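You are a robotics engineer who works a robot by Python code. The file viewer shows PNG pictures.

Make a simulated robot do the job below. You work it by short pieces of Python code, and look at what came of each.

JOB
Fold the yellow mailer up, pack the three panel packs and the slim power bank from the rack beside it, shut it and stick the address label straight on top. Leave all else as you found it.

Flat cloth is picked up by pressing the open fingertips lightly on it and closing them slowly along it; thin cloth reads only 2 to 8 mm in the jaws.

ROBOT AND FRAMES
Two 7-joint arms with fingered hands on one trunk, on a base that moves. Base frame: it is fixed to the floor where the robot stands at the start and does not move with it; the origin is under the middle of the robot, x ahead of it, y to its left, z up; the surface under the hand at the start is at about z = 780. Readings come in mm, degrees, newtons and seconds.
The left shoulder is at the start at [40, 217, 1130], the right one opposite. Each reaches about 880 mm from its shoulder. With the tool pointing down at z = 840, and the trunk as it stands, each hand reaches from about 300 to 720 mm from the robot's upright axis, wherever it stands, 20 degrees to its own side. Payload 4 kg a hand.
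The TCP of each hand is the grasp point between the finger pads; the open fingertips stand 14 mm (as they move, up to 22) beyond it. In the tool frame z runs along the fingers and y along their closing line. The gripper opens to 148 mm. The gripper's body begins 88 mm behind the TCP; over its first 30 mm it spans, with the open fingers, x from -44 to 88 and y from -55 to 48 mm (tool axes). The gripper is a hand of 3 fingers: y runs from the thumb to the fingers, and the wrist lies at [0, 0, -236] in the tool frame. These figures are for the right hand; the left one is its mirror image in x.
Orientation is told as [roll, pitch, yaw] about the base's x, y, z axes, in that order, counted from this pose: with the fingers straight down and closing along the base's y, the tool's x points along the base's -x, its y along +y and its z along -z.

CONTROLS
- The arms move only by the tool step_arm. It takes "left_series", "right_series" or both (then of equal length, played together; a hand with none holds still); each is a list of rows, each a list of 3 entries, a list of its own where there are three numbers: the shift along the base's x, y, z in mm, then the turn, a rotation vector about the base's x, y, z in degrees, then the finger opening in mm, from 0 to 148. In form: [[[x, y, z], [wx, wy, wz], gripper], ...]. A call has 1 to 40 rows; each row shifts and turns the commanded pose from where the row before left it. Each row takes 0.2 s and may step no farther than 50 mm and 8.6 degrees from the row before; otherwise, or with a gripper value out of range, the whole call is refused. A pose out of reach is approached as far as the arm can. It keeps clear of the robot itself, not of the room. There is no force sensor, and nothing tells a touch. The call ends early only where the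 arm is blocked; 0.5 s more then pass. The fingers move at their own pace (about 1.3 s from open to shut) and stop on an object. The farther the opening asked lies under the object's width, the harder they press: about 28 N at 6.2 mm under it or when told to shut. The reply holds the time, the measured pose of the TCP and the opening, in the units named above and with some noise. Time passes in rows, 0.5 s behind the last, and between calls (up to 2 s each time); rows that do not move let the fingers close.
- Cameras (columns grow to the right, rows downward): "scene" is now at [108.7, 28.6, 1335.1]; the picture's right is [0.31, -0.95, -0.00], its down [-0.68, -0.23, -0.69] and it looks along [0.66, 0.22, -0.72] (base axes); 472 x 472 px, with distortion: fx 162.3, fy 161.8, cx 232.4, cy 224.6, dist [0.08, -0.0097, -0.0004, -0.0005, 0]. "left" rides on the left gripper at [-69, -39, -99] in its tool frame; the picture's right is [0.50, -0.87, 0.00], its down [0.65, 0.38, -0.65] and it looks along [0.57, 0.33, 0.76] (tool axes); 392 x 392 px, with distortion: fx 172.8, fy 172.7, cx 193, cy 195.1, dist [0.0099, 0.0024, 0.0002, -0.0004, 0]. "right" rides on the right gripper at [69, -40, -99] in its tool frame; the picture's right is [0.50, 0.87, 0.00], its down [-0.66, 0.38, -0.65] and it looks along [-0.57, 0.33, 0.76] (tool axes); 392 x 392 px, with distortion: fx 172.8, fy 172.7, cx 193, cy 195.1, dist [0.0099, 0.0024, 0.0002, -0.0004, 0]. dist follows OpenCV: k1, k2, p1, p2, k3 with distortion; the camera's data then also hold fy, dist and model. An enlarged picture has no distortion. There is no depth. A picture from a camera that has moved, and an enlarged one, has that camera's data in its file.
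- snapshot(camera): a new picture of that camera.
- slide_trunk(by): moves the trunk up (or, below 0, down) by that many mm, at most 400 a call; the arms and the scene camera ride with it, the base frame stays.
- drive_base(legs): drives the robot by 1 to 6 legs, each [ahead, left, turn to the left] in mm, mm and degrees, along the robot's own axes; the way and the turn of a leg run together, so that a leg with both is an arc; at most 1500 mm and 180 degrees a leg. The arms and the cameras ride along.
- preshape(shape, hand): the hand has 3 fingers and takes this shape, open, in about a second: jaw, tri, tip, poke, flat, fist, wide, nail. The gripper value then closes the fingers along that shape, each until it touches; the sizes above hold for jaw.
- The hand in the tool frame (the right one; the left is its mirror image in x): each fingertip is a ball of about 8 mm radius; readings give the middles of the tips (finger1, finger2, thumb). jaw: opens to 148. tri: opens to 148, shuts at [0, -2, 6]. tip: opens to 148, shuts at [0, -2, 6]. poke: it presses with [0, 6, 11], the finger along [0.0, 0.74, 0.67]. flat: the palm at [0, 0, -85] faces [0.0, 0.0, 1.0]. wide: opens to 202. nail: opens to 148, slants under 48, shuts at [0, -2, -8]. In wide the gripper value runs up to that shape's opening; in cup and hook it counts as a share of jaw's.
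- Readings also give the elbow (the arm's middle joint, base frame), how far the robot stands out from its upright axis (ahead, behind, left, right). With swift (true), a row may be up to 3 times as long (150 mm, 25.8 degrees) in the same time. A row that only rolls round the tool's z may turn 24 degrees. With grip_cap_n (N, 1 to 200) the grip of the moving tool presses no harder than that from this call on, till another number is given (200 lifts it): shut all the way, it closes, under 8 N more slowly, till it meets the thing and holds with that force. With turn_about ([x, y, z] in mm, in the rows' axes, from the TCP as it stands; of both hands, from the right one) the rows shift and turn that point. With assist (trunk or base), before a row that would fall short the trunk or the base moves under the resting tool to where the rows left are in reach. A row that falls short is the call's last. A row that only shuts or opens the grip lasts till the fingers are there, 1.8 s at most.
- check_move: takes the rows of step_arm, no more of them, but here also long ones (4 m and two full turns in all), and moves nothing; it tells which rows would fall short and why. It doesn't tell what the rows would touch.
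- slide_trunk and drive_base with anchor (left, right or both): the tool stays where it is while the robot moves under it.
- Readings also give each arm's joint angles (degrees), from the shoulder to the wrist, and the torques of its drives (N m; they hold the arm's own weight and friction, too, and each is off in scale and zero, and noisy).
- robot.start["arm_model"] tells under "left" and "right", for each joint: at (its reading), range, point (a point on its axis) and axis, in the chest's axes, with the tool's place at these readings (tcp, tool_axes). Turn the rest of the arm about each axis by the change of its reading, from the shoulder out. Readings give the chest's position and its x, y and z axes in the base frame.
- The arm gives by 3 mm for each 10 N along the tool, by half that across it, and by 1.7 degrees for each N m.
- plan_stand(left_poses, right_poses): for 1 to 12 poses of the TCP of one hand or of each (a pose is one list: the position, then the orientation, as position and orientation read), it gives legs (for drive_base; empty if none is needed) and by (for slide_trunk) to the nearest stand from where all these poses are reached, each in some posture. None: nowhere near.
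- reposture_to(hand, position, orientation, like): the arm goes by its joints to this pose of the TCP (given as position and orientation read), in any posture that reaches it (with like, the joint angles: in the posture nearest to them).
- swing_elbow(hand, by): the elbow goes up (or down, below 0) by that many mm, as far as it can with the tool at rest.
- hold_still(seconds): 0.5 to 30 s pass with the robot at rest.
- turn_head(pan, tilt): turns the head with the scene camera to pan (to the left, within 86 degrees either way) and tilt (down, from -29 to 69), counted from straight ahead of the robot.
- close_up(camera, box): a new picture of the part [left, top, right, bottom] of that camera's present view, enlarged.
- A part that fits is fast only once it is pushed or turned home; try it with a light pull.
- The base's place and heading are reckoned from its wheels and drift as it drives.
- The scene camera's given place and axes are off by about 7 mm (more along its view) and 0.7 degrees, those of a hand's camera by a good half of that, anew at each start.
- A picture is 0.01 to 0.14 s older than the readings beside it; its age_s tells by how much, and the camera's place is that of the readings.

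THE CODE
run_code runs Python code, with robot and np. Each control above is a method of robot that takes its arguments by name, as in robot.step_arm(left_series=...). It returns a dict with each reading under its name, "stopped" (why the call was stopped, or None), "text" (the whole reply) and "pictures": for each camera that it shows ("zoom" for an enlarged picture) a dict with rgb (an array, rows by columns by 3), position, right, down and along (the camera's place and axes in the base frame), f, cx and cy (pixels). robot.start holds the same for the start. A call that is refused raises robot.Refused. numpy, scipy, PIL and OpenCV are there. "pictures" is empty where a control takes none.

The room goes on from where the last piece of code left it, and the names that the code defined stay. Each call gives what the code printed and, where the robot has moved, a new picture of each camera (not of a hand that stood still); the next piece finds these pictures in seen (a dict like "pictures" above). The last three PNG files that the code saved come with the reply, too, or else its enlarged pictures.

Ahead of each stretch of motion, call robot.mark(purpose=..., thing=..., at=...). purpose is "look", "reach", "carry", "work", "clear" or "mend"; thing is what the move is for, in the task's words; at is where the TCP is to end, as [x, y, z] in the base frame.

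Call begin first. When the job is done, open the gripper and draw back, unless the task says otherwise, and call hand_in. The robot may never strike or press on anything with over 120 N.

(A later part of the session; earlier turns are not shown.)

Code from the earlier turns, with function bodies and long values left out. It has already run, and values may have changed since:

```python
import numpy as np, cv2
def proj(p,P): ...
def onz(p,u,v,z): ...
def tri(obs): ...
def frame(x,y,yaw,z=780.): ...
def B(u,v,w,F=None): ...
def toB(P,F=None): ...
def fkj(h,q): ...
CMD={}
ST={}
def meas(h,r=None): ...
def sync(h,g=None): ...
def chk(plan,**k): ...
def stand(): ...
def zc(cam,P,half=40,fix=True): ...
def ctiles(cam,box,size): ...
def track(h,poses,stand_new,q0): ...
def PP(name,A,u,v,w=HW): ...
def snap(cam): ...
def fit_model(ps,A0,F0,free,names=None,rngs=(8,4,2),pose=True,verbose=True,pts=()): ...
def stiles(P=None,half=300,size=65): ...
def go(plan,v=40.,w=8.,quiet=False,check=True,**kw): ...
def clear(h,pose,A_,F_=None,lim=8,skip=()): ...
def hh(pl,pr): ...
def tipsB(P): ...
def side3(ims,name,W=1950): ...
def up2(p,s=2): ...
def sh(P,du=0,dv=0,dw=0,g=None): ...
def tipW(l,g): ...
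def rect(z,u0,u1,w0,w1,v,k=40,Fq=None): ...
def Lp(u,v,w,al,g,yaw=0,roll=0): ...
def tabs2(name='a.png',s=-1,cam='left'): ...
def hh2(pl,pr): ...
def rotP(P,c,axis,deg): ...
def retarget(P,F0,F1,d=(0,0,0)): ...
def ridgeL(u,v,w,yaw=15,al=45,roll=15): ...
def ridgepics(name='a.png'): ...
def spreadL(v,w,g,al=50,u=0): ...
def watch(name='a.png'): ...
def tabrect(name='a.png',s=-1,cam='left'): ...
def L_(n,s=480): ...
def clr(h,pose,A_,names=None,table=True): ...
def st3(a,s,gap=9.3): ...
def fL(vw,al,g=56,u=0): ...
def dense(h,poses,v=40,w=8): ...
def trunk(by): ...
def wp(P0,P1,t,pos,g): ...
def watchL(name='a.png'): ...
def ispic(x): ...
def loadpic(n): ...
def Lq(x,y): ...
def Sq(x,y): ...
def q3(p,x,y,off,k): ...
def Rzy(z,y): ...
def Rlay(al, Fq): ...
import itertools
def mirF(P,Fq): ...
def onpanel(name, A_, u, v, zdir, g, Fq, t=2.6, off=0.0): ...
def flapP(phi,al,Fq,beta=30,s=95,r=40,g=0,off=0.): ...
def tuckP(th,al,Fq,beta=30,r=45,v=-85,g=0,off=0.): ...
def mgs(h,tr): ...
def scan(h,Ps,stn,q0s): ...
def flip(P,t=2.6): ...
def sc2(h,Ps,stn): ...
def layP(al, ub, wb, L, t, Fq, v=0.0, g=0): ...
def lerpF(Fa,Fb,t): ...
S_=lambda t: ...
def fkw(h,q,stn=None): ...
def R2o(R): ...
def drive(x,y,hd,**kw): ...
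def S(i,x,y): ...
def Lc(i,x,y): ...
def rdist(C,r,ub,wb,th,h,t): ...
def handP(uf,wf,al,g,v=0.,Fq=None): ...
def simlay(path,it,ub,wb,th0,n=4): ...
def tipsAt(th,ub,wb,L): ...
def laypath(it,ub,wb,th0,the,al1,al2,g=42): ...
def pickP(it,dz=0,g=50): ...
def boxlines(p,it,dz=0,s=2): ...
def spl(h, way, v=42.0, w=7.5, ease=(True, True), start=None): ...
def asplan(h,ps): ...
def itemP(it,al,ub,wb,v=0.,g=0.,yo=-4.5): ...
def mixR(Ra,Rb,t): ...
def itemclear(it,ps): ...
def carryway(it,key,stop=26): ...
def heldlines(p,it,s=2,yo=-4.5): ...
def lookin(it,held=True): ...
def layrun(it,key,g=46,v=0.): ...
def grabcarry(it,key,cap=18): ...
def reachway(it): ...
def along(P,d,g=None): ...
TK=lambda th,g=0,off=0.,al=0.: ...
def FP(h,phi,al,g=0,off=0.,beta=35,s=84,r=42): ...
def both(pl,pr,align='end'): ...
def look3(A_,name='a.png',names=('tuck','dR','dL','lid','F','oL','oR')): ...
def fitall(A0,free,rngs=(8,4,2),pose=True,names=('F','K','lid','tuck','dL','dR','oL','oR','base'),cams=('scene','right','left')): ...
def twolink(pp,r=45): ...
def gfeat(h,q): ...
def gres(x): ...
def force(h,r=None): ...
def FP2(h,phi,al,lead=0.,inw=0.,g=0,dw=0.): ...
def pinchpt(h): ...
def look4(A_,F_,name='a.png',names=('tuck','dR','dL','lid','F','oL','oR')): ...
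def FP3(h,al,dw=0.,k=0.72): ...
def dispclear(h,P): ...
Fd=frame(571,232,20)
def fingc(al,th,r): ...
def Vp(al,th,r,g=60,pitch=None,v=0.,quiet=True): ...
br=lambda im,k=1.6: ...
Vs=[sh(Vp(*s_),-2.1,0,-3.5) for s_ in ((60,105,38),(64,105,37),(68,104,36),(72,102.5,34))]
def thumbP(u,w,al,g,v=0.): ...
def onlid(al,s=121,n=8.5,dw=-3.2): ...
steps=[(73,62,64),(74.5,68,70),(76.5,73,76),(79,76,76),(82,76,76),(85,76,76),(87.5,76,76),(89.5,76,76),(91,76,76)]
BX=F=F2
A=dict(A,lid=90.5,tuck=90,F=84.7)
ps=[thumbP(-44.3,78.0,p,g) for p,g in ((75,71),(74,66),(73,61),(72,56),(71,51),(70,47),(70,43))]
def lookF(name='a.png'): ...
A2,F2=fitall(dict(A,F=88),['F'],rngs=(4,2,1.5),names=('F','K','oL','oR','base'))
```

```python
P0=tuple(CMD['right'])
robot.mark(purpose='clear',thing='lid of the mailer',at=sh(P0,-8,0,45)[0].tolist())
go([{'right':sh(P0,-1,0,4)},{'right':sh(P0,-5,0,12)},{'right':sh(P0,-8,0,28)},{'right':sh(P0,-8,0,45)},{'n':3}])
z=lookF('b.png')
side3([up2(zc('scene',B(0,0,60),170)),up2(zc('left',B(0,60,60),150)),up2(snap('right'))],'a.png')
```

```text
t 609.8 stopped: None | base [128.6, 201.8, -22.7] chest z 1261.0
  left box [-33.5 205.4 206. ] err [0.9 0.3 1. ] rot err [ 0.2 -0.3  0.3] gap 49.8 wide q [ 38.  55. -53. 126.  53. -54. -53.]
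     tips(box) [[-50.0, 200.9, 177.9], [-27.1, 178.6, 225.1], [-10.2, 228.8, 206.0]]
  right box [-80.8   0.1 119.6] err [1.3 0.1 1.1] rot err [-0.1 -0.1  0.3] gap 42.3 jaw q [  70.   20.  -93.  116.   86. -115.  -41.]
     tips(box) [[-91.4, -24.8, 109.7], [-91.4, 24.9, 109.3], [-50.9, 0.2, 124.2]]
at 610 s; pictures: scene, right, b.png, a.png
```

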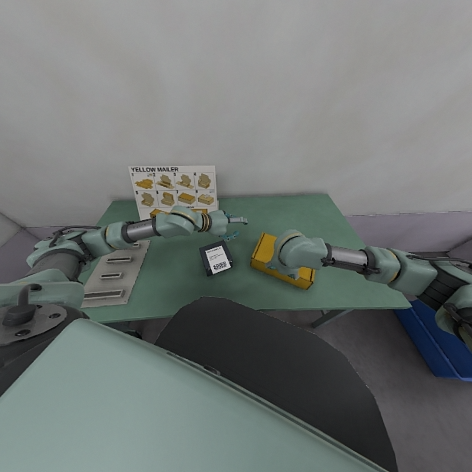

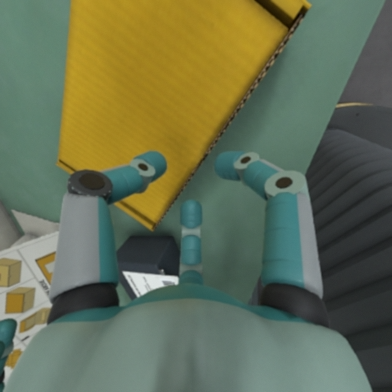

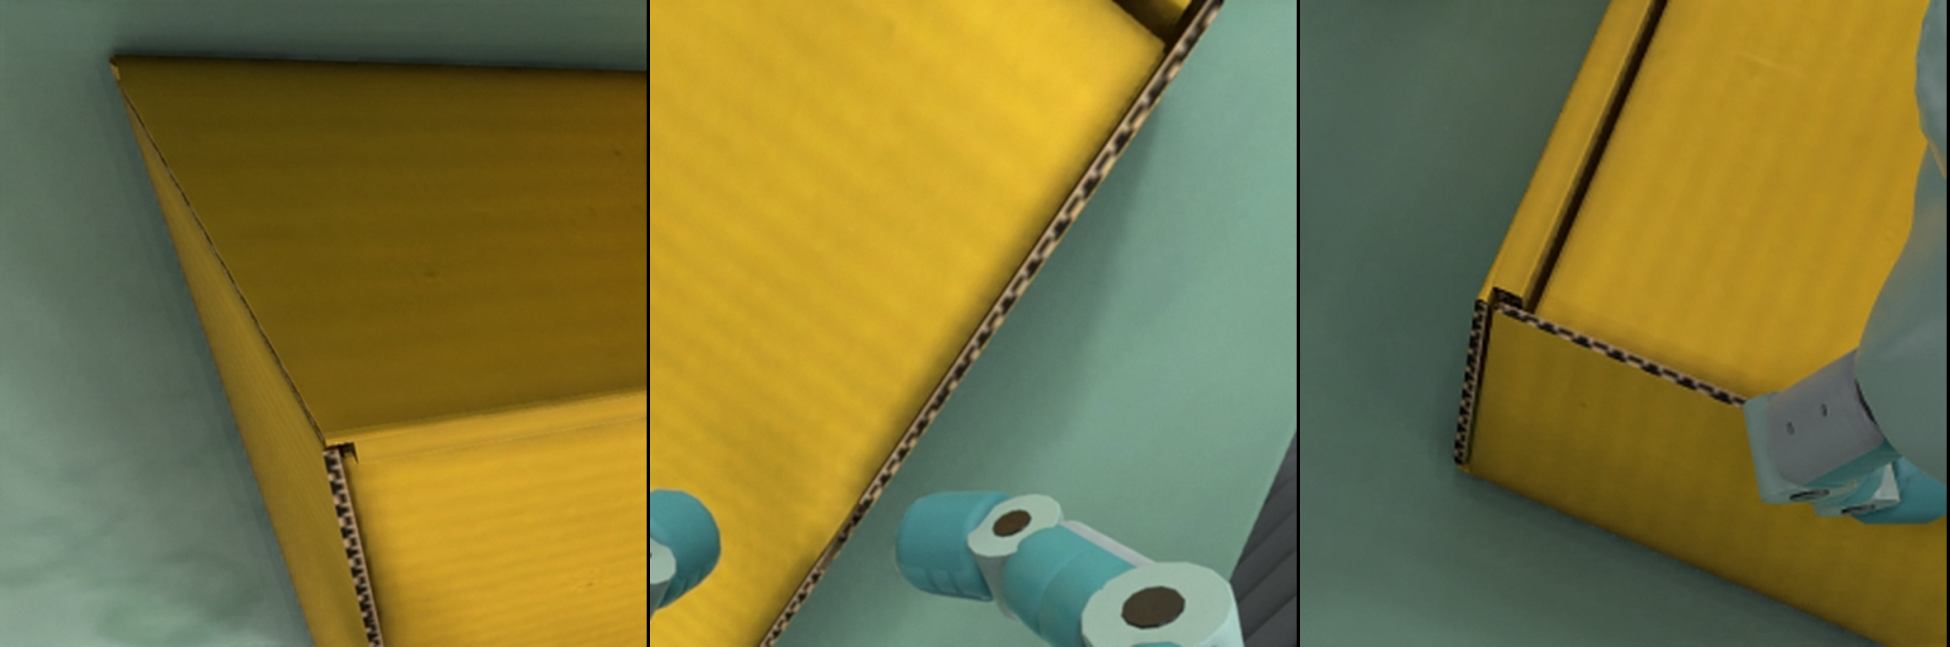

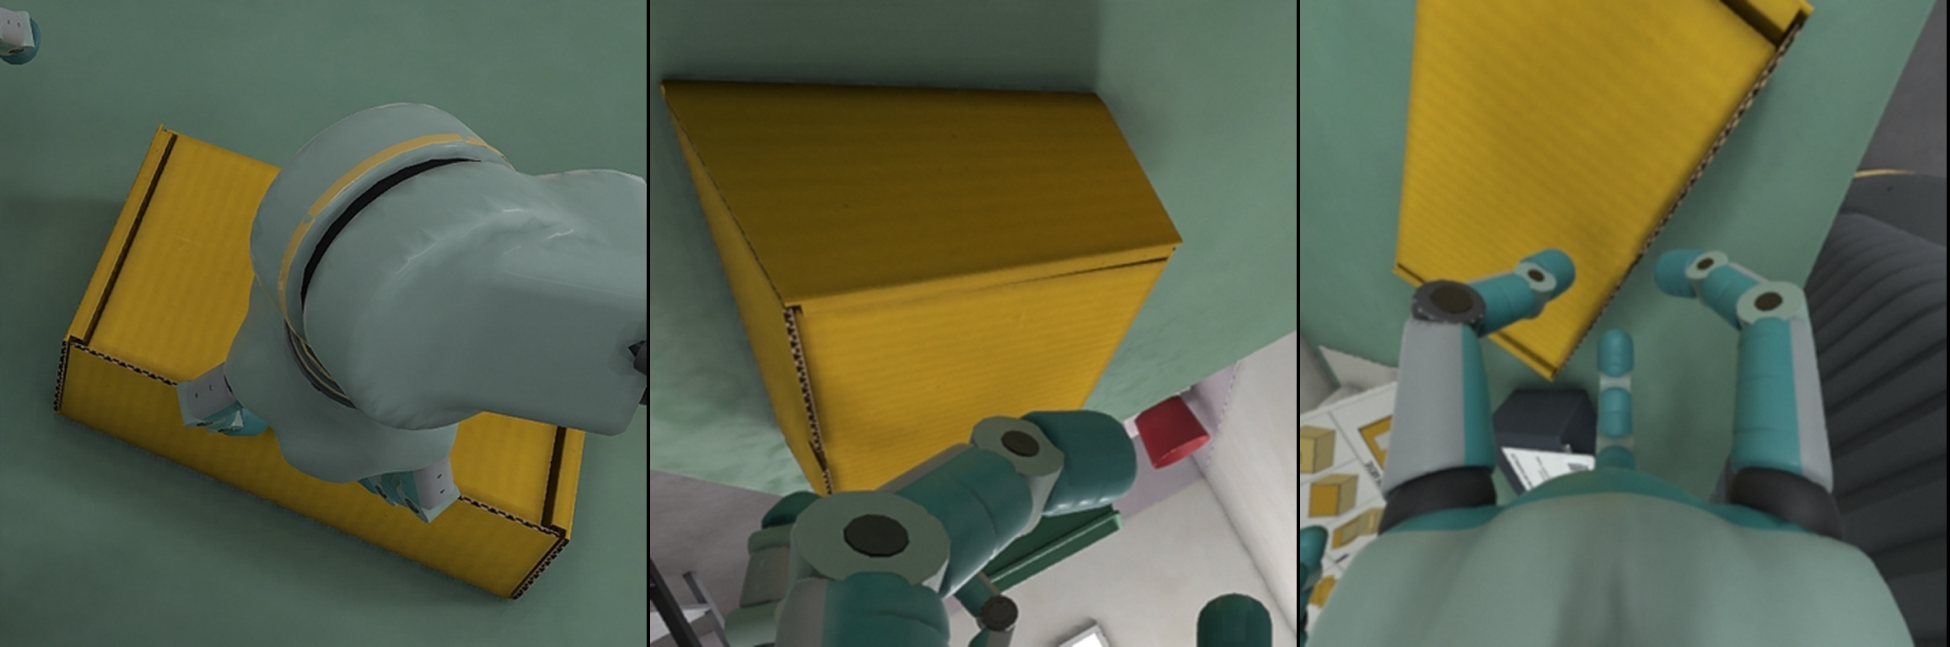

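```python
A=dict(A,F=90,lid=91.2,tuck=89,dL=89,dR=89)
A2,F2=fitall(A,[],rngs=(2.5,1.5),names=('K','oL','oR','base'))
zs_=zc('scene',np.array([590,240,855.]),100); zr=zc('right',np.array([560,225,855.]),90)
side3([up2(zs_),up2(zr)],'a.png')
def Rpt(yaw,al):
    y,a=np.radians([yaw,al]); return Rzy([np.cos(y)*np.cos(a),np.sin(y)*np.cos(a),-np.sin(a)],[-np.cos(y)*np.sin(a),-np.sin(y)*np.sin(a),-np.cos(a)])
def wristok(h,tr,stn):
    Fs=frame(*stn); m=999
    for t in tr:
        pts=fkj(h,t[1])[2]; w=pts[5]; m=min(m,np.hypot(max(w[0]-190,0),max(abs(w[1])-190,0)))
    return round(m)
out=[]
for h in ('left','right'):
  for psi in ((-25,0) if h=='left' else (0,25)):
    Ps=[(B(-75,0,78,Fd),Rpt(20+psi,3)),(B(-22,0,78,Fd),Rpt(20+psi,3)),(B(-30,0,140,Fd),Rpt(20+psi,3)),(B(-52,-20,150),Rpt(-28+psi,12)),(B(-52,-20,100),Rpt(-28+psi,12)),(B(-100,-20,105),Rpt(-28+psi,12))]
    for sx,sy,sh_,sz in itertools.product((-60,0,40),(60,130,200),(-22,-10,0,12),(1260,1160)):
        stn=(sx,sy,sh_,sz); tr=track(h,dense(h,[(P[0],P[1],0) for P in Ps],80,20)[-12:] if 0 else Ps,stn,[15,10,-40,110,-20,-80,-60])
        if all(t[0] for t in tr): out.append((round(mgs(h,tr)),wristok(h,tr,stn),round(min(abs(t[1][5]) for t in tr)),h,psi,stn,np.round(tr[1][1]).astype(int).tolist(),np.round(tr[4][1]).astype(int).tolist()))
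for o in sorted([o for o in out if o[1]>75 and o[2]>25],reverse=True)[:22]: print(o)
```

```text
fit {} [606.5 -46.3 780. ] -28.1 n {'K': 33, 'oL': 18, 'oR': 12, 'base': 1} med 0.49
(41, 133, 48, 'left', 0, (-60, 60, -10, 1260), [16, 19, -45, 85, -41, -82, -61], [33, 19, -67, 87, -26, -48, -86])
(38, 126, 57, 'left', 0, (-60, 130, -22, 1260), [11, 18, -38, 88, -40, -92, -59], [30, 19, -61, 88, -25, -57, -83])
(37, 127, 53, 'right', 0, (-60, 200, 12, 1260), [25, 23, -64, 84, -50, -53, -62], [12, 25, -35, 98, -22, -91, -70])
(37, 100, 55, 'left', 0, (-60, 60, -22, 1260), [6, 26, -35, 93, -38, -89, -58], [25, 29, -58, 97, -25, -55, -83])
(36, 149, 46, 'right', 0, (-60, 200, 0, 1260), [32, 13, -71, 74, -55, -46, -60], [22, 17, -45, 89, -24, -84, -73])
(36, 141, 56, 'right', 0, (-60, 130, 12, 1260), [29, 14, -67, 76, -49, -56, -62], [15, 16, -36, 94, -26, -94, -72])
(35, 149, 56, 'left', 0, (-60, 60, 0, 1160), [25, 16, -51, 97, -29, -86, -77], [44, 12, -70, 95, -4, -56, -99])
(35, 125, 29, 'right', 25, (-60, 60, 12, 1260), [38, 15, -74, 67, -77, -29, -41], [21, 29, -55, 100, -21, -80, -72])
(35, 89, 52, 'right', 0, (0, 200, 0, 1260), [25, 16, -72, 86, -52, -52, -66], [13, 19, -43, 100, -26, -89, -75])
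(35, 89, 50, 'left', 0, (0, 60, 0, 1260), [14, 15, -52, 88, -44, -82, -63], [32, 12, -73, 91, -26, -50, -89])
(33, 145, 64, 'left', 0, (-60, 130, -10, 1160), [21, 13, -46, 98, -31, -94, -76], [41, 11, -66, 94, -6, -64, -96])
(32, 157, 48, 'right', 0, (-60, 200, -10, 1160), [42, 9, -76, 86, -31, -48, -80], [35, 13, -54, 96, -8, -95, -80])
(32, 149, 54, 'right', 0, (-60, 200, 0, 1160), [37, 18, -70, 94, -29, -54, -81], [28, 21, -45, 105, -8, -100, -80])
(32, 149, 41, 'left', 0, (-60, 60, 0, 1260), [22, 12, -53, 77, -43, -77, -61], [38, 9, -73, 79, -27, -41, -87])
(32, 145, 50, 'left', 0, (-60, 130, -10, 1260), [19, 10, -47, 78, -43, -86, -60], [36, 9, -69, 78, -27, -50, -84])
(32, 86, 58, 'left', 0, (0, 130, -10, 1260), [11, 11, -48, 88, -45, -91, -62], [30, 10, -69, 89, -27, -58, -86])
(32, 82, 62, 'right', 0, (0, 130, 12, 1260), [22, 15, -67, 86, -48, -62, -66], [6, 15, -36, 104, -30, -97, -73])
(31, 152, 71, 'left', 0, (-60, 200, -22, 1160), [18, 11, -39, 99, -33, -102, -74], [39, 12, -59, 93, -9, -71, -93])
(31, 149, 58, 'right', 0, (-60, 130, 0, 1160), [39, 8, -72, 86, -29, -58, -80], [28, 10, -46, 100, -14, -103, -81])
(31, 98, 45, 'right', 0, (0, 200, -10, 1260), [29, 8, -77, 78, -55, -45, -65], [20, 13, -51, 93, -28, -83, -77])
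(30, 133, 62, 'left', 0, (-60, 60, -10, 1160), [18, 23, -42, 104, -28, -91, -76], [38, 21, -63, 103, -4, -62, -98])
(30, 126, 28, 'left', -25, (-60, 200, -10, 1160), [26, 23, -57, 103, -27, -75, -79], [55, 13, -78, 82, -3, -28, -104])
at 610 s; pictures: a.png
```

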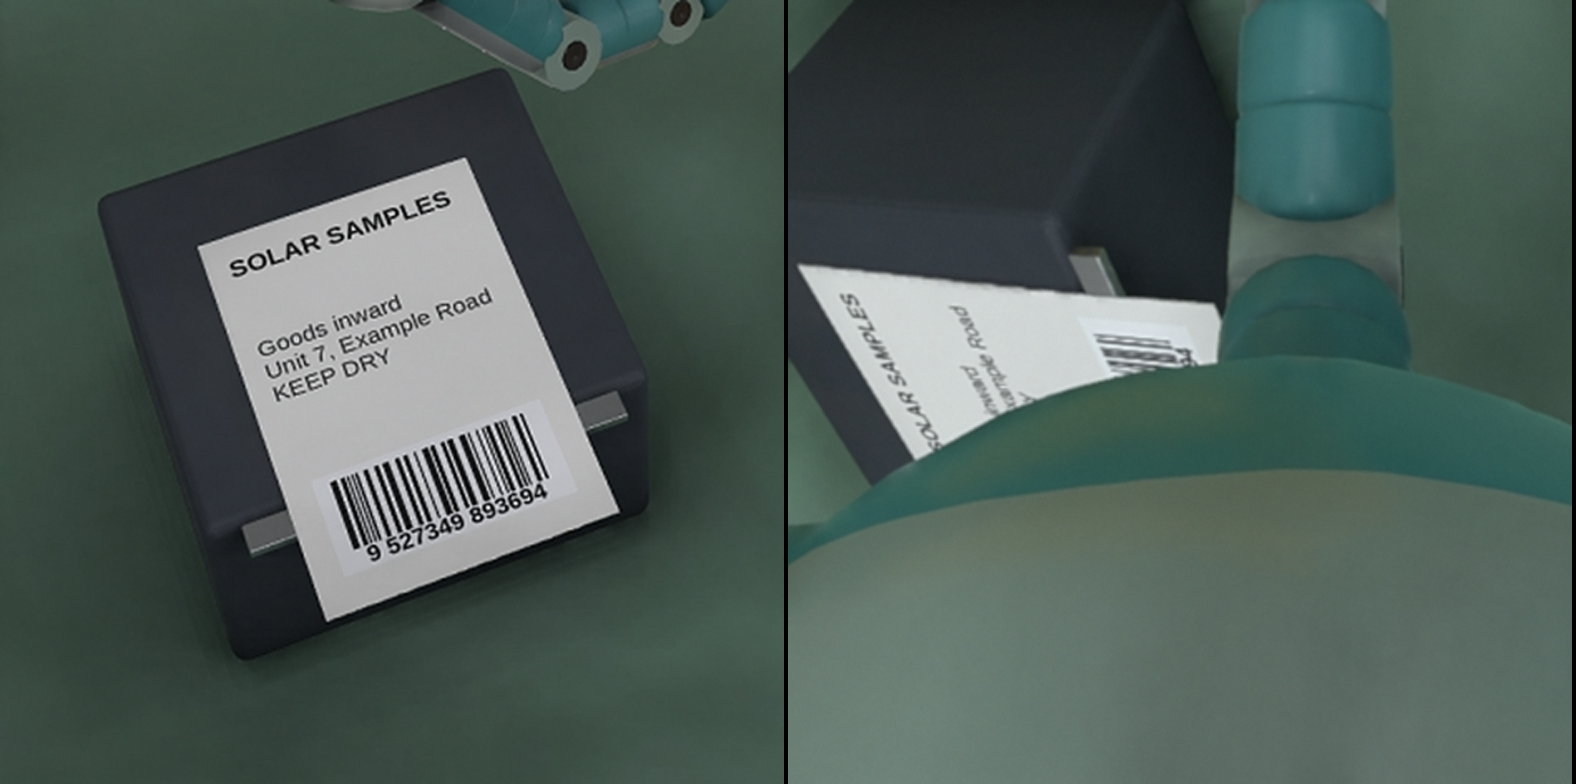

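```python
BX=F=F2
lab0=[(zs_,(x+.5)/2-.5,(y+.5)/2-.5) for x,y in ((198,246),(466,158),(620,513),(327,621))]
print([np.round(onz(*o,855),1).tolist() for o in lab0])
print(tri([lab0[1],(zr,(797-788+.5)/2-.5,(264+.5)/2-.5)]),tri([lab0[2],(zr,(1214-788+.5)/2-.5,(303+.5)/2-.5)]))
robot.mark(purpose='reach',thing='address label',at=B(-20,0,75,Fd).tolist())
r=drive(0,120,-11); sync('left',50.); sync('right',43.)
A2,F2=fitall(A,[],rngs=(12,6,3,1.5),names=('K','oL','oR','base'))
zs1=zc('scene',np.array([590,240,855.]),100); zl1=zc('left',np.array([590,240,855.]),100)
side3([up2(zs1),up2(zl1)],'a.png'); look4(A2,F2,'b.png',names=('lid','F','oL','oR','K'))
```

```text
[[653.4, 305.2, 855.0], [674.3, 245.1, 855.0], [580.9, 211.3, 855.0], [559.2, 272.2, 855.0]]
(array([677.4, 246.2, 845.7]), [2.923455878226488, 2.923455878226642]) (array([570.3, 209.9, 847.3]), [13.049037985445308, 13.049037985445436])
t 612.0 stopped: None | base [3.3, 130.1, -10.9] chest z 1259.2
  left box [-166.5  171.   206.4] err [ 2.  -9.8  1.4] rot err [-0.  -0.1  0. ] gap 49.8 wide q [ 38.  55. -53. 125.  53. -54. -53.]
     tips(box) [[-181.8, 163.2, 178.4], [-154.9, 146.0, 225.6], [-148.3, 198.5, 206.2]]
  right box [-171.3  -38.   119. ] err [ 1.9 -8.3  0.5] rot err [-0.3 -0.1  0.2] gap 42.3 jaw q [  70.   20.  -93.  116.   87. -115.  -41.]
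     tips(box) [[-176.6, -64.6, 109.3], [-186.7, -15.9, 108.6], [-142.1, -31.8, 123.6]]
fit {} [608.  -43.8 780. ] -28.1 n {'K': 43, 'oL': 20, 'oR': 4, 'base': 1} med 0.17
at 612 s; pictures: scene, right, left, a.png, b.png
```

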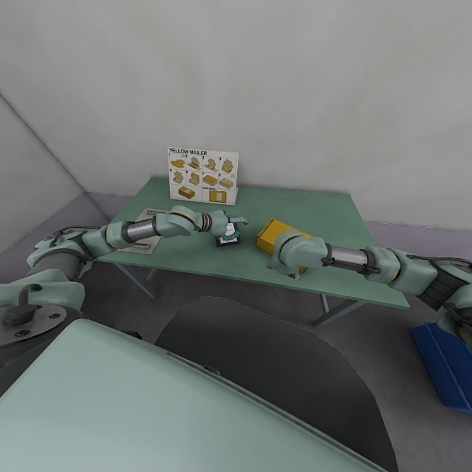

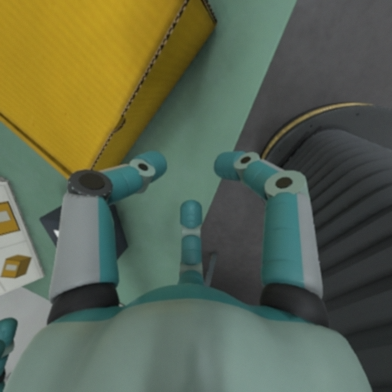

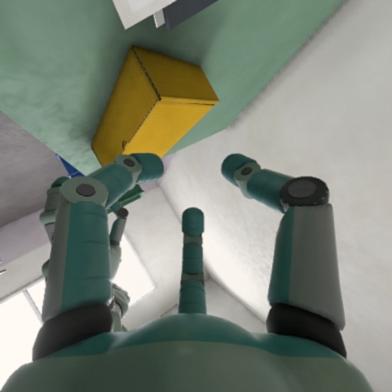

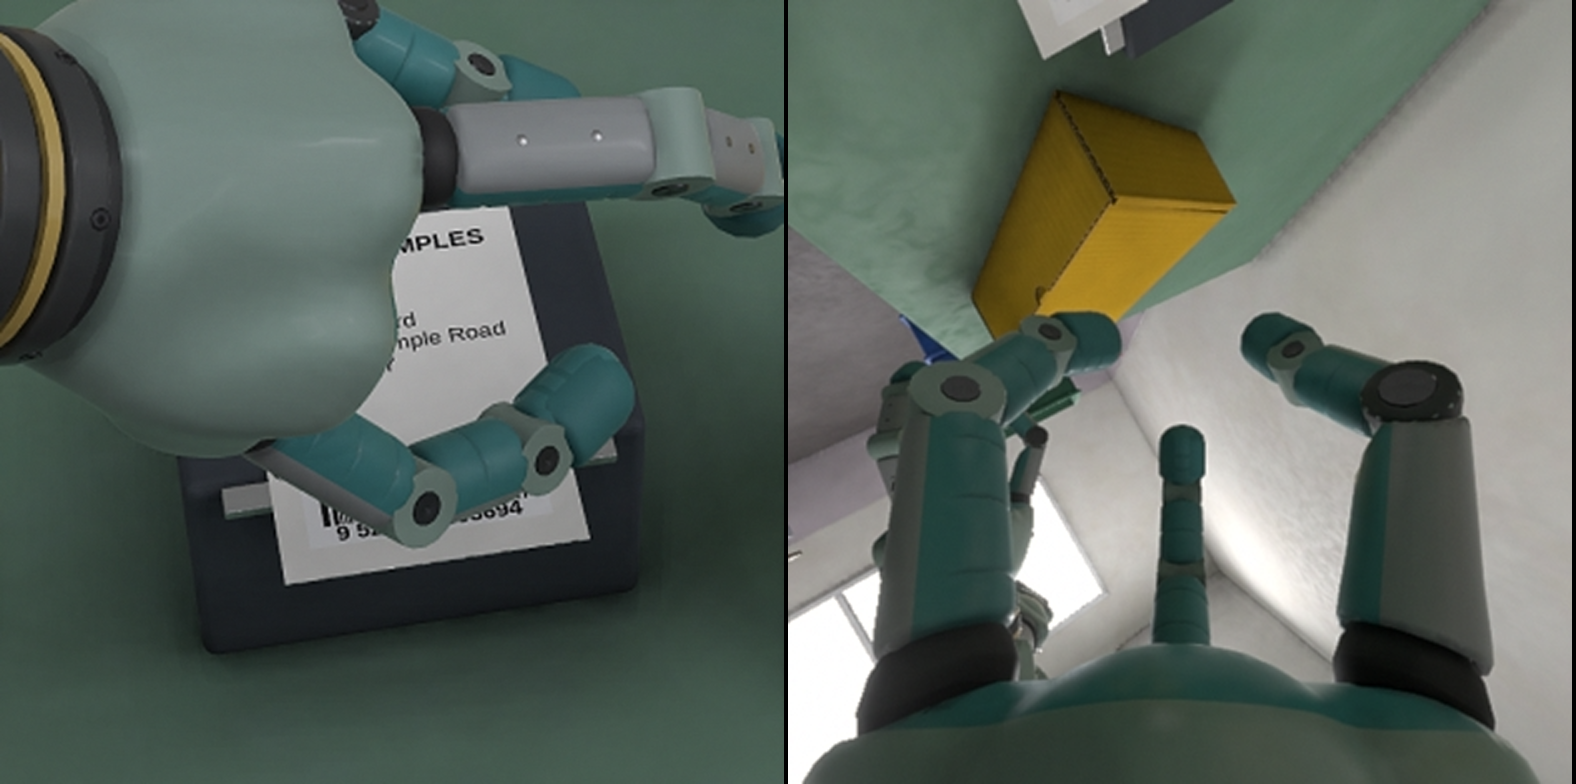

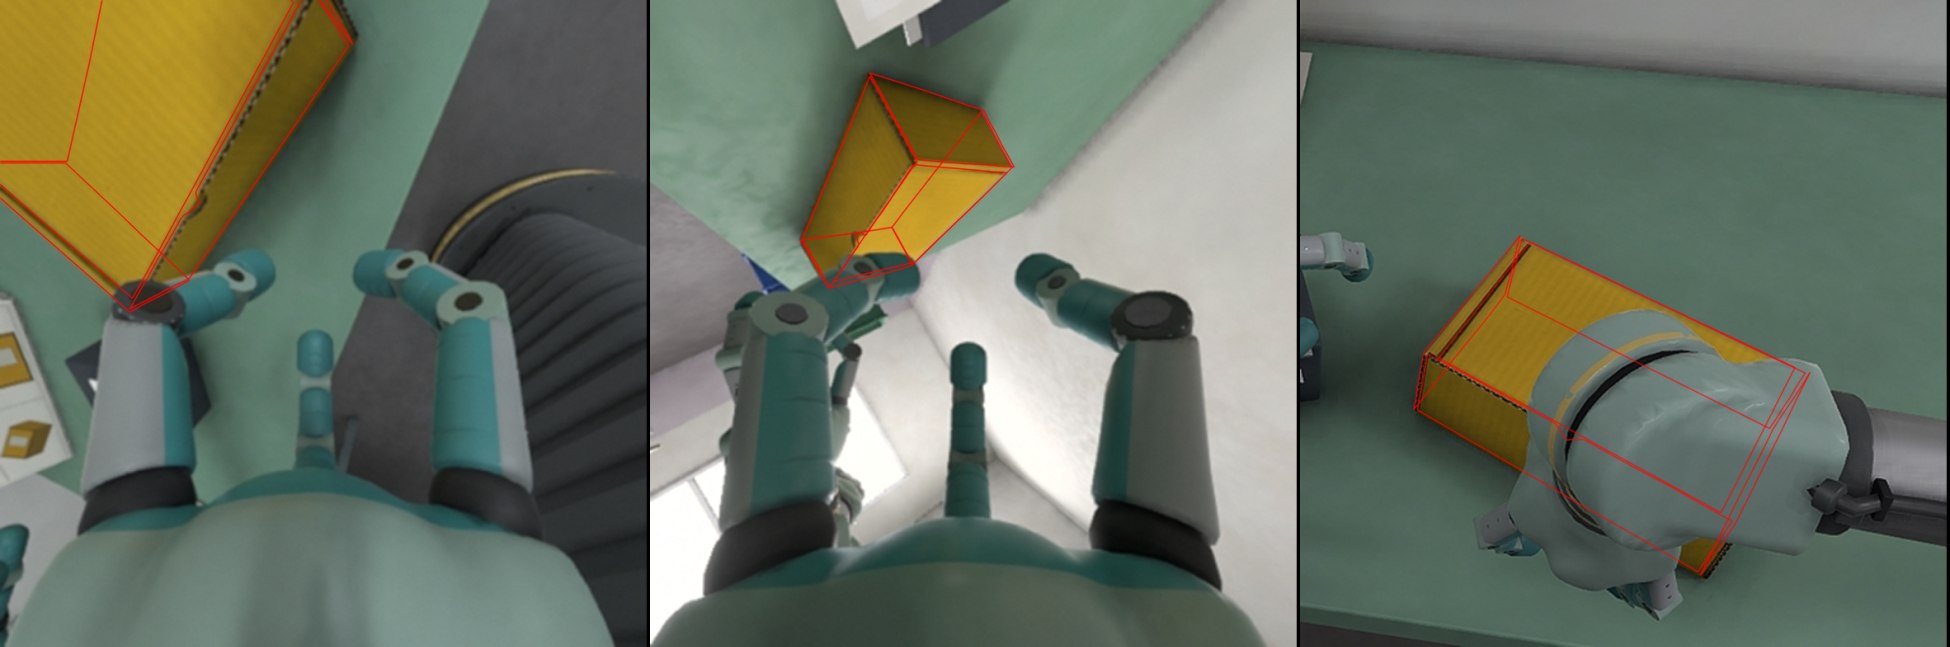

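```python
k=784/472
lab0=[(zs_,(x+.5)/k-.5,(y+.5)/k-.5) for x,y in ((198,246),(466,158),(620,513),(327,621))]
print([np.round(onz(*o,855),1).tolist() for o in lab0])
print(tri([lab0[1],(zr,(797-788+.5)/2-.5,(264+.5)/2-.5)]),tri([lab0[2],(zr,(1214-788+.5)/2-.5,(303+.5)/2-.5)]))
nr=(zs1,(590+.5)/k-.5,(539+.5)/k-.5); nl=(zs1,(286+.5)/k-.5,(584+.5)/k-.5)
print('now',np.round(onz(*nr,855),1),np.round(onz(*nl,855),1),tri([nr,(zl1,(1044-788+.5)/2-.5,(59+.5)/2-.5)]))
print('bar',[np.round(onz(zs_,(x+.5)/k-.5,(y+.5)/k-.5,854),1).tolist() for x,y in ((241,526),(250,550),(618,391),(627,414))])
print('bar end',tri([(zs1,(617+.5)/k-.5,(455+.5)/k-.5),(zl1,(1107-788+.5)/2-.5,(55+.5)/2-.5)]))
```

```text
[[639.5, 295.3, 855.0], [664.1, 223.2, 855.0], [555.3, 185.6, 855.0], [530.7, 257.6, 855.0]]
(array([662.3, 223.1, 856.9]), [0.45991450599741485, 0.45991450599753386]) (array([554.4, 185.6, 855.5]), [0.5920775781328148, 0.5920775781328412])
now [555.4 186.2 855. ] [530.7 258.  855. ] (array([556.5, 186.3, 853.8]), [0.1938326165728365, 0.19383261657283904])
bar [[557.4, 279.8, 854.0], [550.8, 277.3, 854.0], [590.1, 184.6, 854.0], [583.3, 182.6, 854.0]]
bar end (array([582.9, 183.1, 853.9]), [0.27460342072310634, 0.2746034207231702])
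at 612 s; pictures: none, as the robot has not moved
```

```python
A2,F2=fit_model([ctiles('right',[0,0,260,200],65),ctiles('left',[80,30,230,180],75),stiles(B(0,0,60),200)],A,frame(606.5,-44.5,-28.1),[],names=['K','oL','oR','base'],rngs=(4,2,1.5))
BX=F=F2
FL=frame(543.6,222.1,19.0); Fd=frame(574,232.5,19)
def LP(u,w,al=0.,g=0.,v=0.):   # pinch point (between the tips) in the label frame
    R=Rpt(19.0,al); return (B(u,v,w,FL)-R@np.array([0,-2.,5.3]),R,float(g))
def RP(u,v,w,yaw=25,al=65,g=44.):  # middle of the two fingertips in the box frame
    R=Rpt(BX['yaw']+yaw,al); return (B(u,v,w)-R@np.array([0,0.5*(g/2+8),6.]),R,float(g))
Rwait=RP(45,-105,150)
Lpk=LP(-26,71,2,34); R0_=CMD['left'][1]
pl=spl('left',[(B(-52,-12,160,FL),mixR(R0_,Lpk[1],0.5),44.),(B(-62,0,92,FL),mixR(R0_,Lpk[1],0.93),36.),Lpk],v=30,w=7)
pr=spl('right',[(B(-70,-80,150),mixR(CMD['right'][1],Rwait[1],0.5),44.),Rwait],v=30)
plan=both(pl,pr,'start')
for s_ in plan[::2]: print(np.round(toB(s_['left'][0],FL)),dispclear('left',s_['left']),clear('left',s_['left'],A,BX,40),'|',clear('right',s_['right'],A,BX,25),int(hh(s_['left'],s_['right'])))
chk(plan,w=8.55)
tr=track('left',[P[:2] for P in pl],stand(),ST['left_joint angles']); print([np.round(fkw('left',t[1])[2][3]).tolist() for t in tr[::3]],np.round(tr[-1][1]))
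```

```text
fit {} [608.  -43.9 780. ] -28.1 n {'K': 42, 'oL': 20, 'oR': 4, 'base': 1} med 0.22
[-19. -34. 205.] ('f2.tip', 113, 'f2.tip', 99)  |  145
[-31. -27. 195.] ('f2.tip', 110, 'f2.tip', 93)  |  145
[-42. -20. 181.] ('f2.tip', 104, 'f2.tip', 84)  |  162
[-50. -13. 164.] ('f2.tip', 98, 'f2.tip', 75)  |  196
[-56.  -9. 146.] ('f2.tip', 91, 'f2.tip', 66)  |  236
[-61.  -5. 124.] ('f2.tip', 86, 'f2.tip', 59)  |  260
[-62.  -0.  95.] ('f2.tip', 81, 'f2.tip', 53)  |  276
[-38.   0.  73.] ('f2.tip', 56, 'f2.tip', 30) f2.m/table:38 f1.m/table:38 f2.p/table:39 |  287
16 rows: every row is in reach
left fingertips at the last pose, as now bent (base frame): [[510.0, 240.0, 833.0], [529.0, 186.0, 833.0], [521.0, 214.0, 882.0]]
right fingertips at the last pose, as now bent (base frame): [[597.0, -184.0, 932.0], [600.0, -134.0, 932.0], [638.0, -161.0, 950.0]]
[[291.0, 580.0, 1088.0], [292.0, 548.0, 1050.0], [272.0, 493.0, 991.0], [227.0, 444.0, 943.0], [183.0, 404.0, 916.0], [177.0, 384.0, 910.0]] [  11.   15.  -58.   91.  -39. -104.  -53.]
at 612 s; pictures: scene, 4433_zoom.png, 4434_zoom.png, 4435_zoom.png
```

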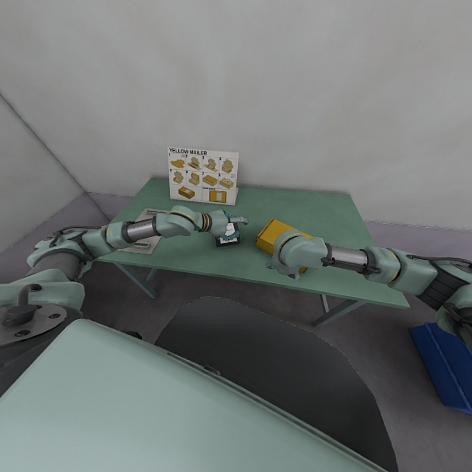

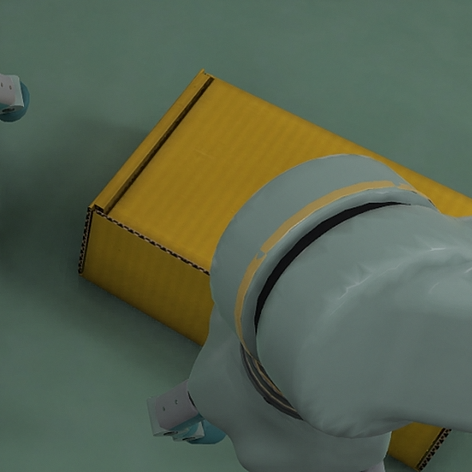

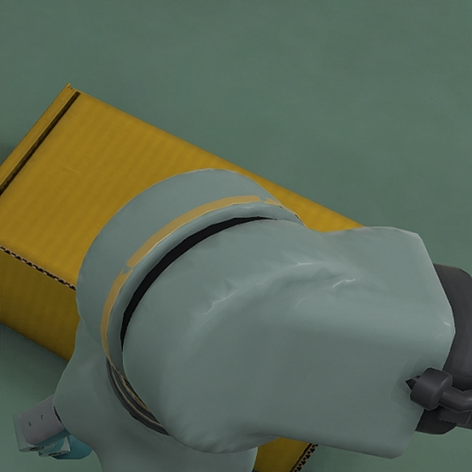

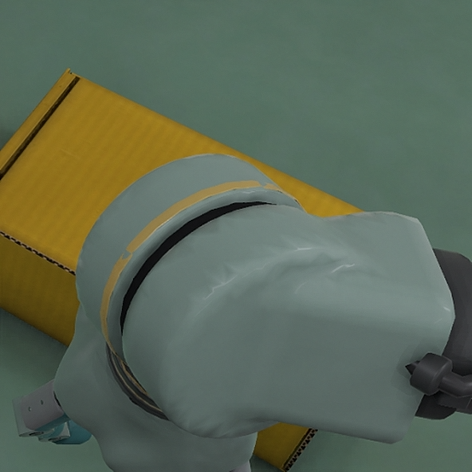

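```python
go(plan,w=8.55)
def labov(p,s=2,Fq=None,w=74.5):
    Fq=Fq or FL; img=up2(p,s); Q=np.array([B(u,v,w,Fq) for u,v in ((0,-38),(0,38),(115,38),(115,-38),(0,-38))])
    X=np.vstack([np.linspace(Q[i],Q[i+1],8) for i in range(4)]); uv,_=proj(p,X); cv2.polylines(img,[np.round((uv+.5)*s-.5).astype(np.int32)],False,(255,0,0),1,cv2.LINE_AA); return img
zl=zc('left',B(30,0,75,FL),90); zs_=zc('scene',B(30,0,75,FL),100); zr=zc('right',B(30,0,75,FL),110)
side3([labov(zl),labov(zs_),labov(zr)],'a.png')
p,R=meas('left'); print([np.round(toB(p+R@np.array(t),FL),1).tolist() for t in ST['left_fingertips']])
```

```text
t 616.2 stopped: None | base [3.4, 130.1, -10.9] chest z 1260.2
  left box [-203.5  179.7   67.4] err [-0.1 -1.6 -1.8] rot err [-0.   0.1  0. ] gap 35.2 wide q [  25.   20.  -81.   92.  -10. -129.  -31.]
     tips(box) [[-215.6, 199.2, 55.6], [-183.7, 168.9, 54.0], [-198.9, 184.8, 92.6]]
  right box [  54.5 -102.2  162.8] err [-0.5 -1.9  1. ] rot err [ 0.1 -0.  -0.1] gap 43.4 jaw q [  71.   31.  -77.   84.   81.  -87. -108.]
     tips(box) [[54.6, -130.7, 151.6], [33.4, -83.9, 151.2], [81.1, -89.9, 170.0]]
[[-26.6, 21.1, 55.6], [-27.1, -22.9, 54.0], [-25.8, -1.0, 92.6]]
at 616 s; pictures: scene, right, left, a.png
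```

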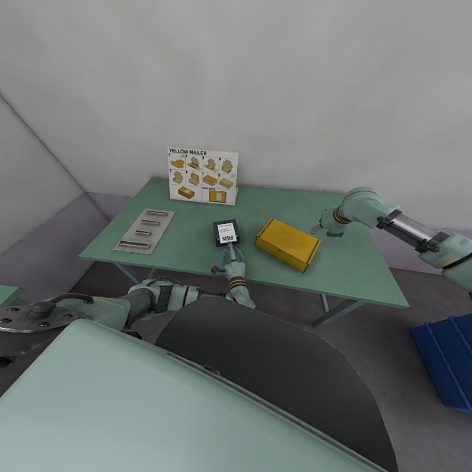

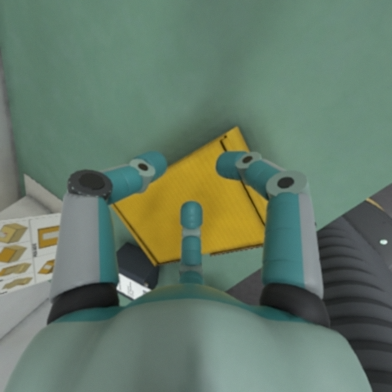

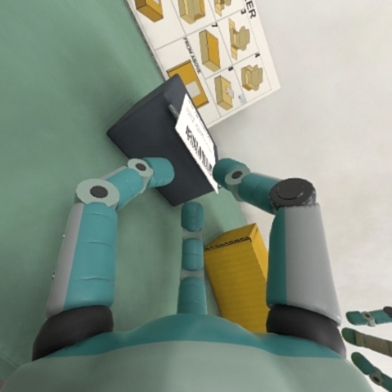

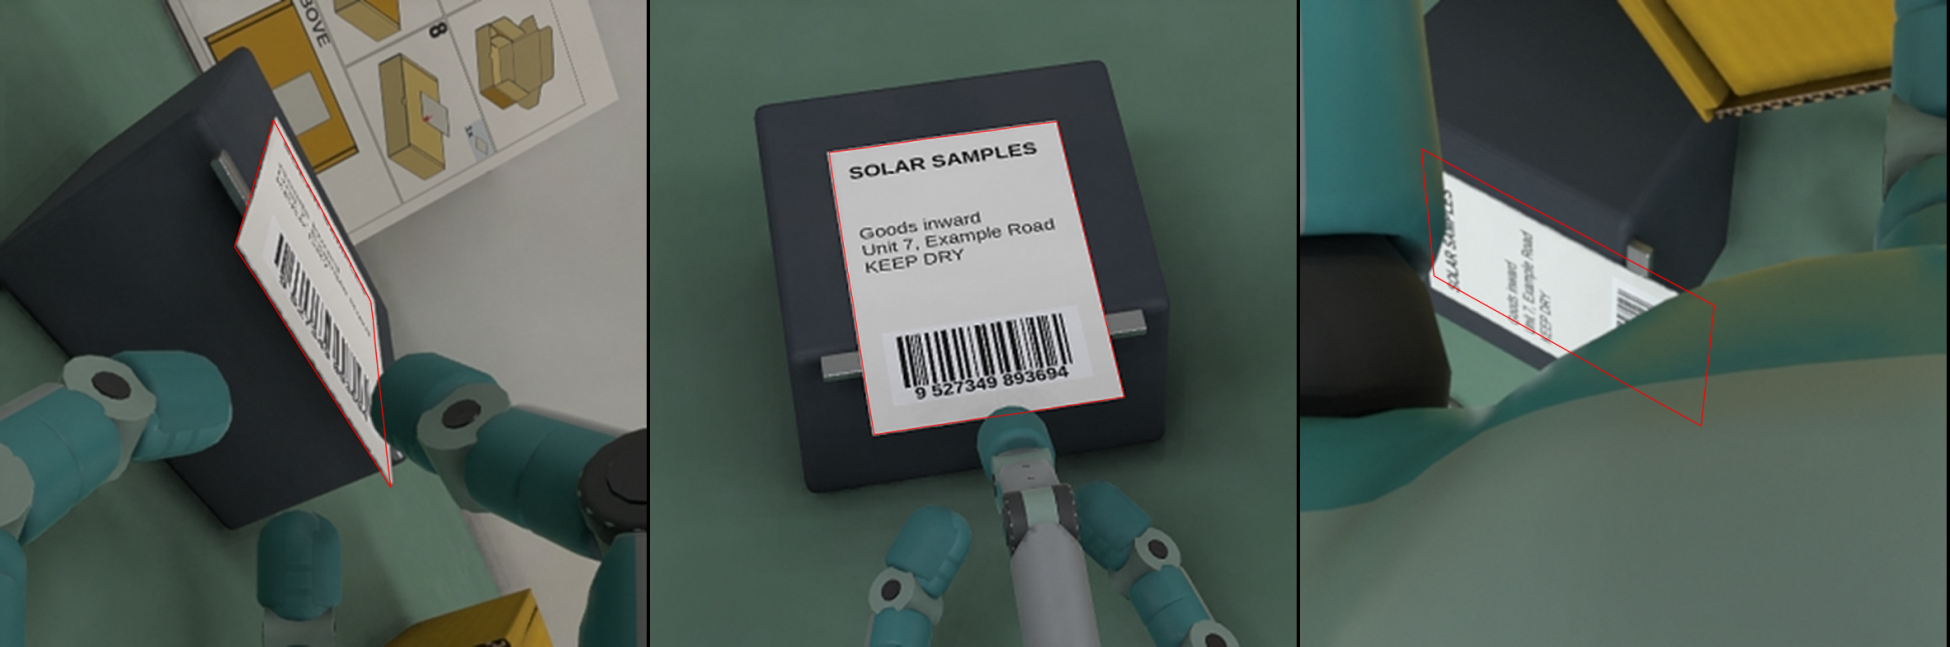

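```python
go([{'left':LP(0,73,2,32,1),'v':14},{'left':LP(12.5,74.5,2,26,1),'v':7},{'left':LP(12.5,76,2,20,1)}],quiet=True)
print(force('left')[0])
go([{'left':LP(12.5,76,2,0,1)},{'n':2}],grip_cap_n=12)
p,R=meas('left'); print([np.round(toB(p+R@np.array(t),FL),1).tolist() for t in ST['left_fingertips']],ST['left_fingertips'],force('left')[0])
def lookL(P,name='a.png',half=95):
    z=[zc('left',P,half),zc('scene',P,half+10),zc('right',P,half+10)]; side3([up2(p) for p in z],name); return z
z=lookL(B(30,0,75,FL))
```

```text
[ 3.7  0.9 -0.9]
t 619.4 stopped: None | base [3.4, 130.2, -10.9] chest z 1260.3
  left box [-178.9  211.    73.7] err [-1.   0.8 -0.5] rot err [-0.   0.1  0. ] gap 3.6 wide q [  29.   22.  -81.   90.   -9. -124.  -32.]
     tips(box) [[-178.9, 217.0, 68.5], [-172.5, 208.5, 68.6], [-175.1, 215.2, 80.5]]
  right box [  55.  -102.1  162. ] err [-0.1 -1.8  0.2] rot err [ 0.1 -0.  -0.1] gap 43.4 jaw q [  71.   31.  -77.   84.   81.  -87. -108.]
     tips(box) [[55.1, -130.6, 150.8], [33.9, -83.7, 150.4], [81.6, -89.8, 169.2]]
[[11.4, 6.3, 68.5], [9.6, -4.2, 68.6], [12.7, 2.3, 80.5]] [[-4.1, 5.0, 4.6], [6.4, 5.0, 2.8], [-0.1, -7.0, 5.4]] [-1.2 -2.5 -0.9]
at 619 s; pictures: scene, left, a.png
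```

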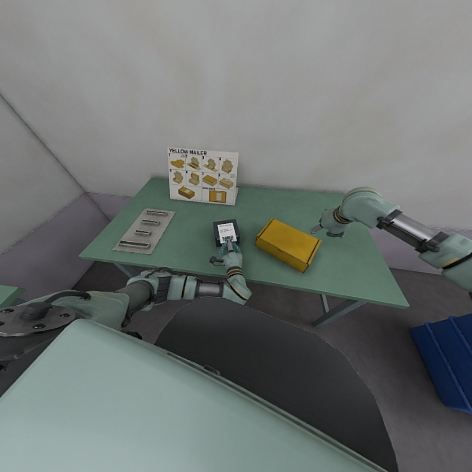

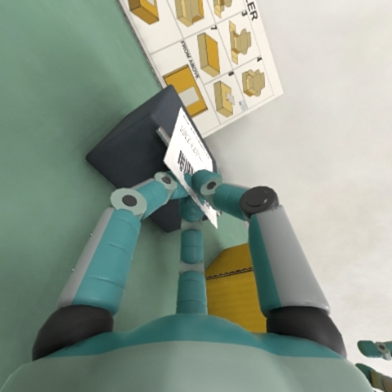

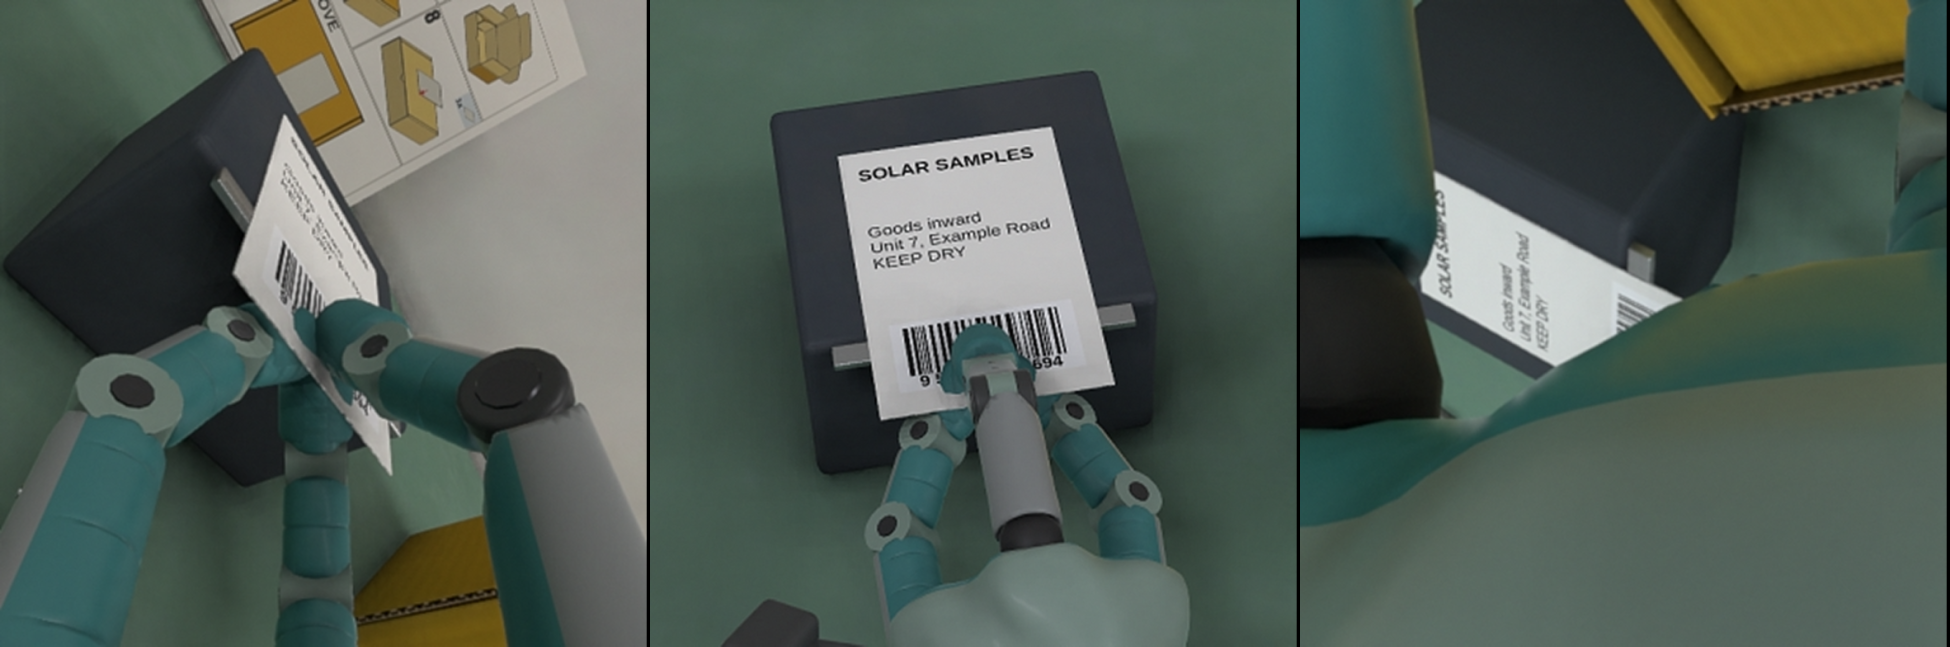

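```python
side3([labov(p) for p in z],'a.png')
def Z3(i,x,y): k=647/z[i]['rgb'].shape[0]; return (z[i],(x-650*i+.5)/k-.5,(y+.5)/k-.5)
for n,a,b in (('far left',(285,116),(838,155)),('near left',(233,272),(880,420)),('near right',(391,475),(1114,384))):
    X,e=tri([Z3(0,*a),Z3(1,*b)]); print(n,np.round(toB(X,FL),1),np.round(e,1))
```

```text
far left [113.2  38.3  77.2] [0.1 0.1]
near left [-1.1 39.  76.7] [0.6 0.6]
near right [ -0.4 -37.2  76.4] [0.5 0.5]
at 619 s; pictures: a.png
```

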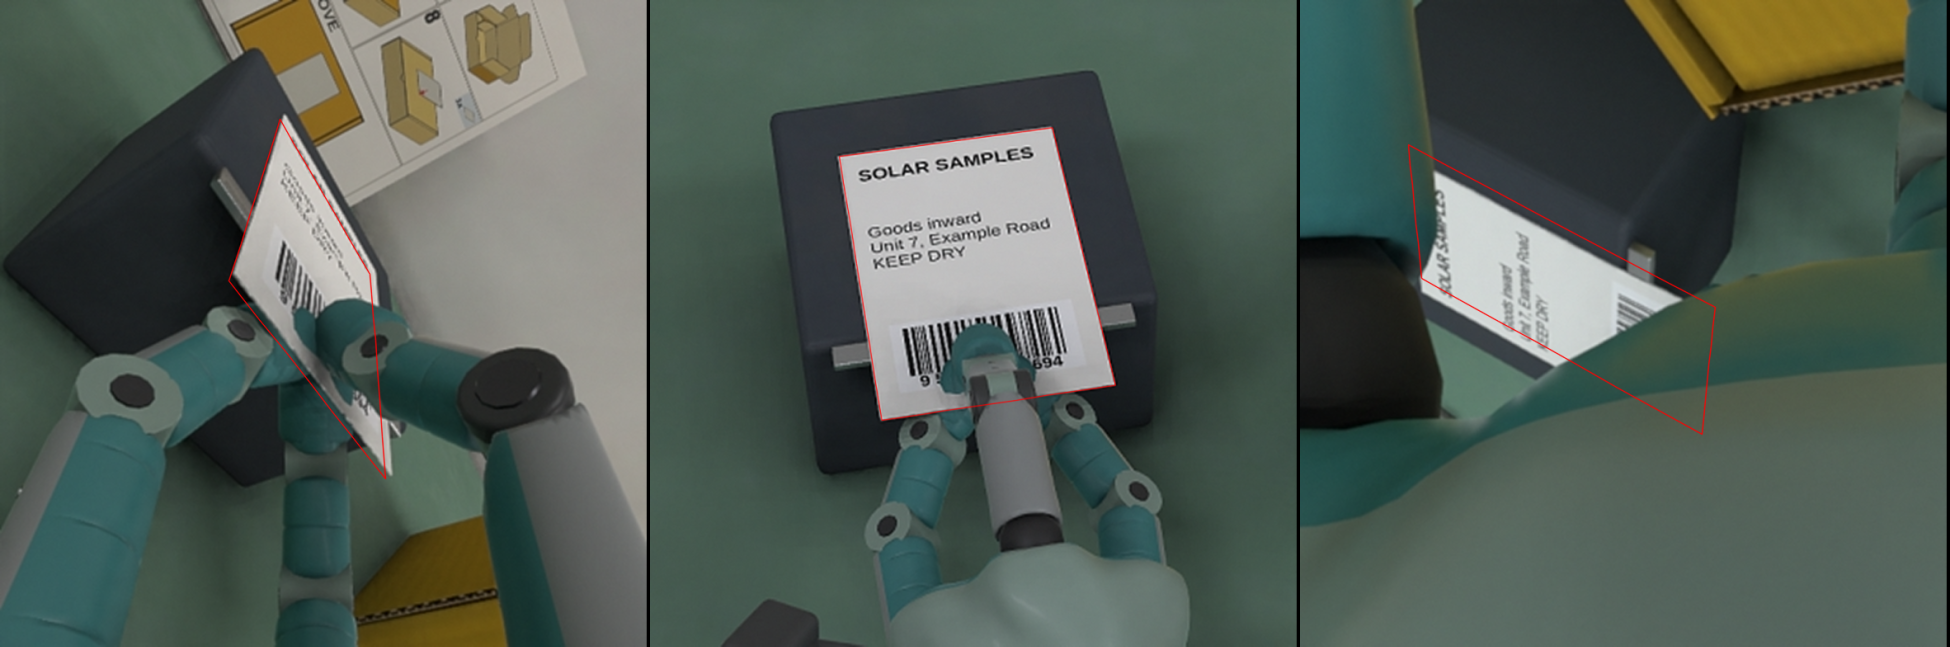

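```python
robot.mark(purpose='carry',thing='address label',at=B(-51,-20,100).tolist())
pk=[LP(12.5,78,3,0,1),LP(12.7,82,5,0,1),LP(13,87,7,0,1),LP(13.5,93,10,0,1),LP(14,99,12,0,1)]
go(asplan('left',pk))
p,R=meas('left'); print([np.round(toB(p+R@np.array(t),FL),1).tolist() for t in ST['left_fingertips']],ST['left_fingertips'],force('left')[0])
z=lookL(B(40,0,85,FL))
```

```text
t 620.9 stopped: None | base [3.4, 130.1, -10.9] chest z 1260.1
  left box [-176.9  209.5   96.9] err [ 0.2 -1.7 -1.2] rot err [ 0.2 -0.2  0.1] gap 3.3 wide q [  30.   25.  -76.  103.    2. -127.  -40.]
     tips(box) [[-177.5, 214.8, 91.1], [-171.0, 206.4, 91.4], [-172.4, 214.5, 102.7]]
  right box [  55.2 -101.   162.8] err [ 0.1 -0.6  1. ] rot err [ 0.1 -0.  -0.1] gap 43.4 jaw q [  71.   31.  -77.   84.   81.  -87. -108.]
     tips(box) [[55.3, -129.4, 151.6], [34.0, -82.6, 151.2], [81.8, -88.6, 170.0]]
[[10.8, 3.8, 91.1], [9.0, -6.7, 91.4], [14.0, -0.2, 102.7]] [[-4.1, 5.0, 4.6], [6.4, 5.0, 2.8], [-0.1, -7.0, 5.4]] [-1.1 -0.2  0.3]
at 621 s; pictures: scene, left, a.png
```

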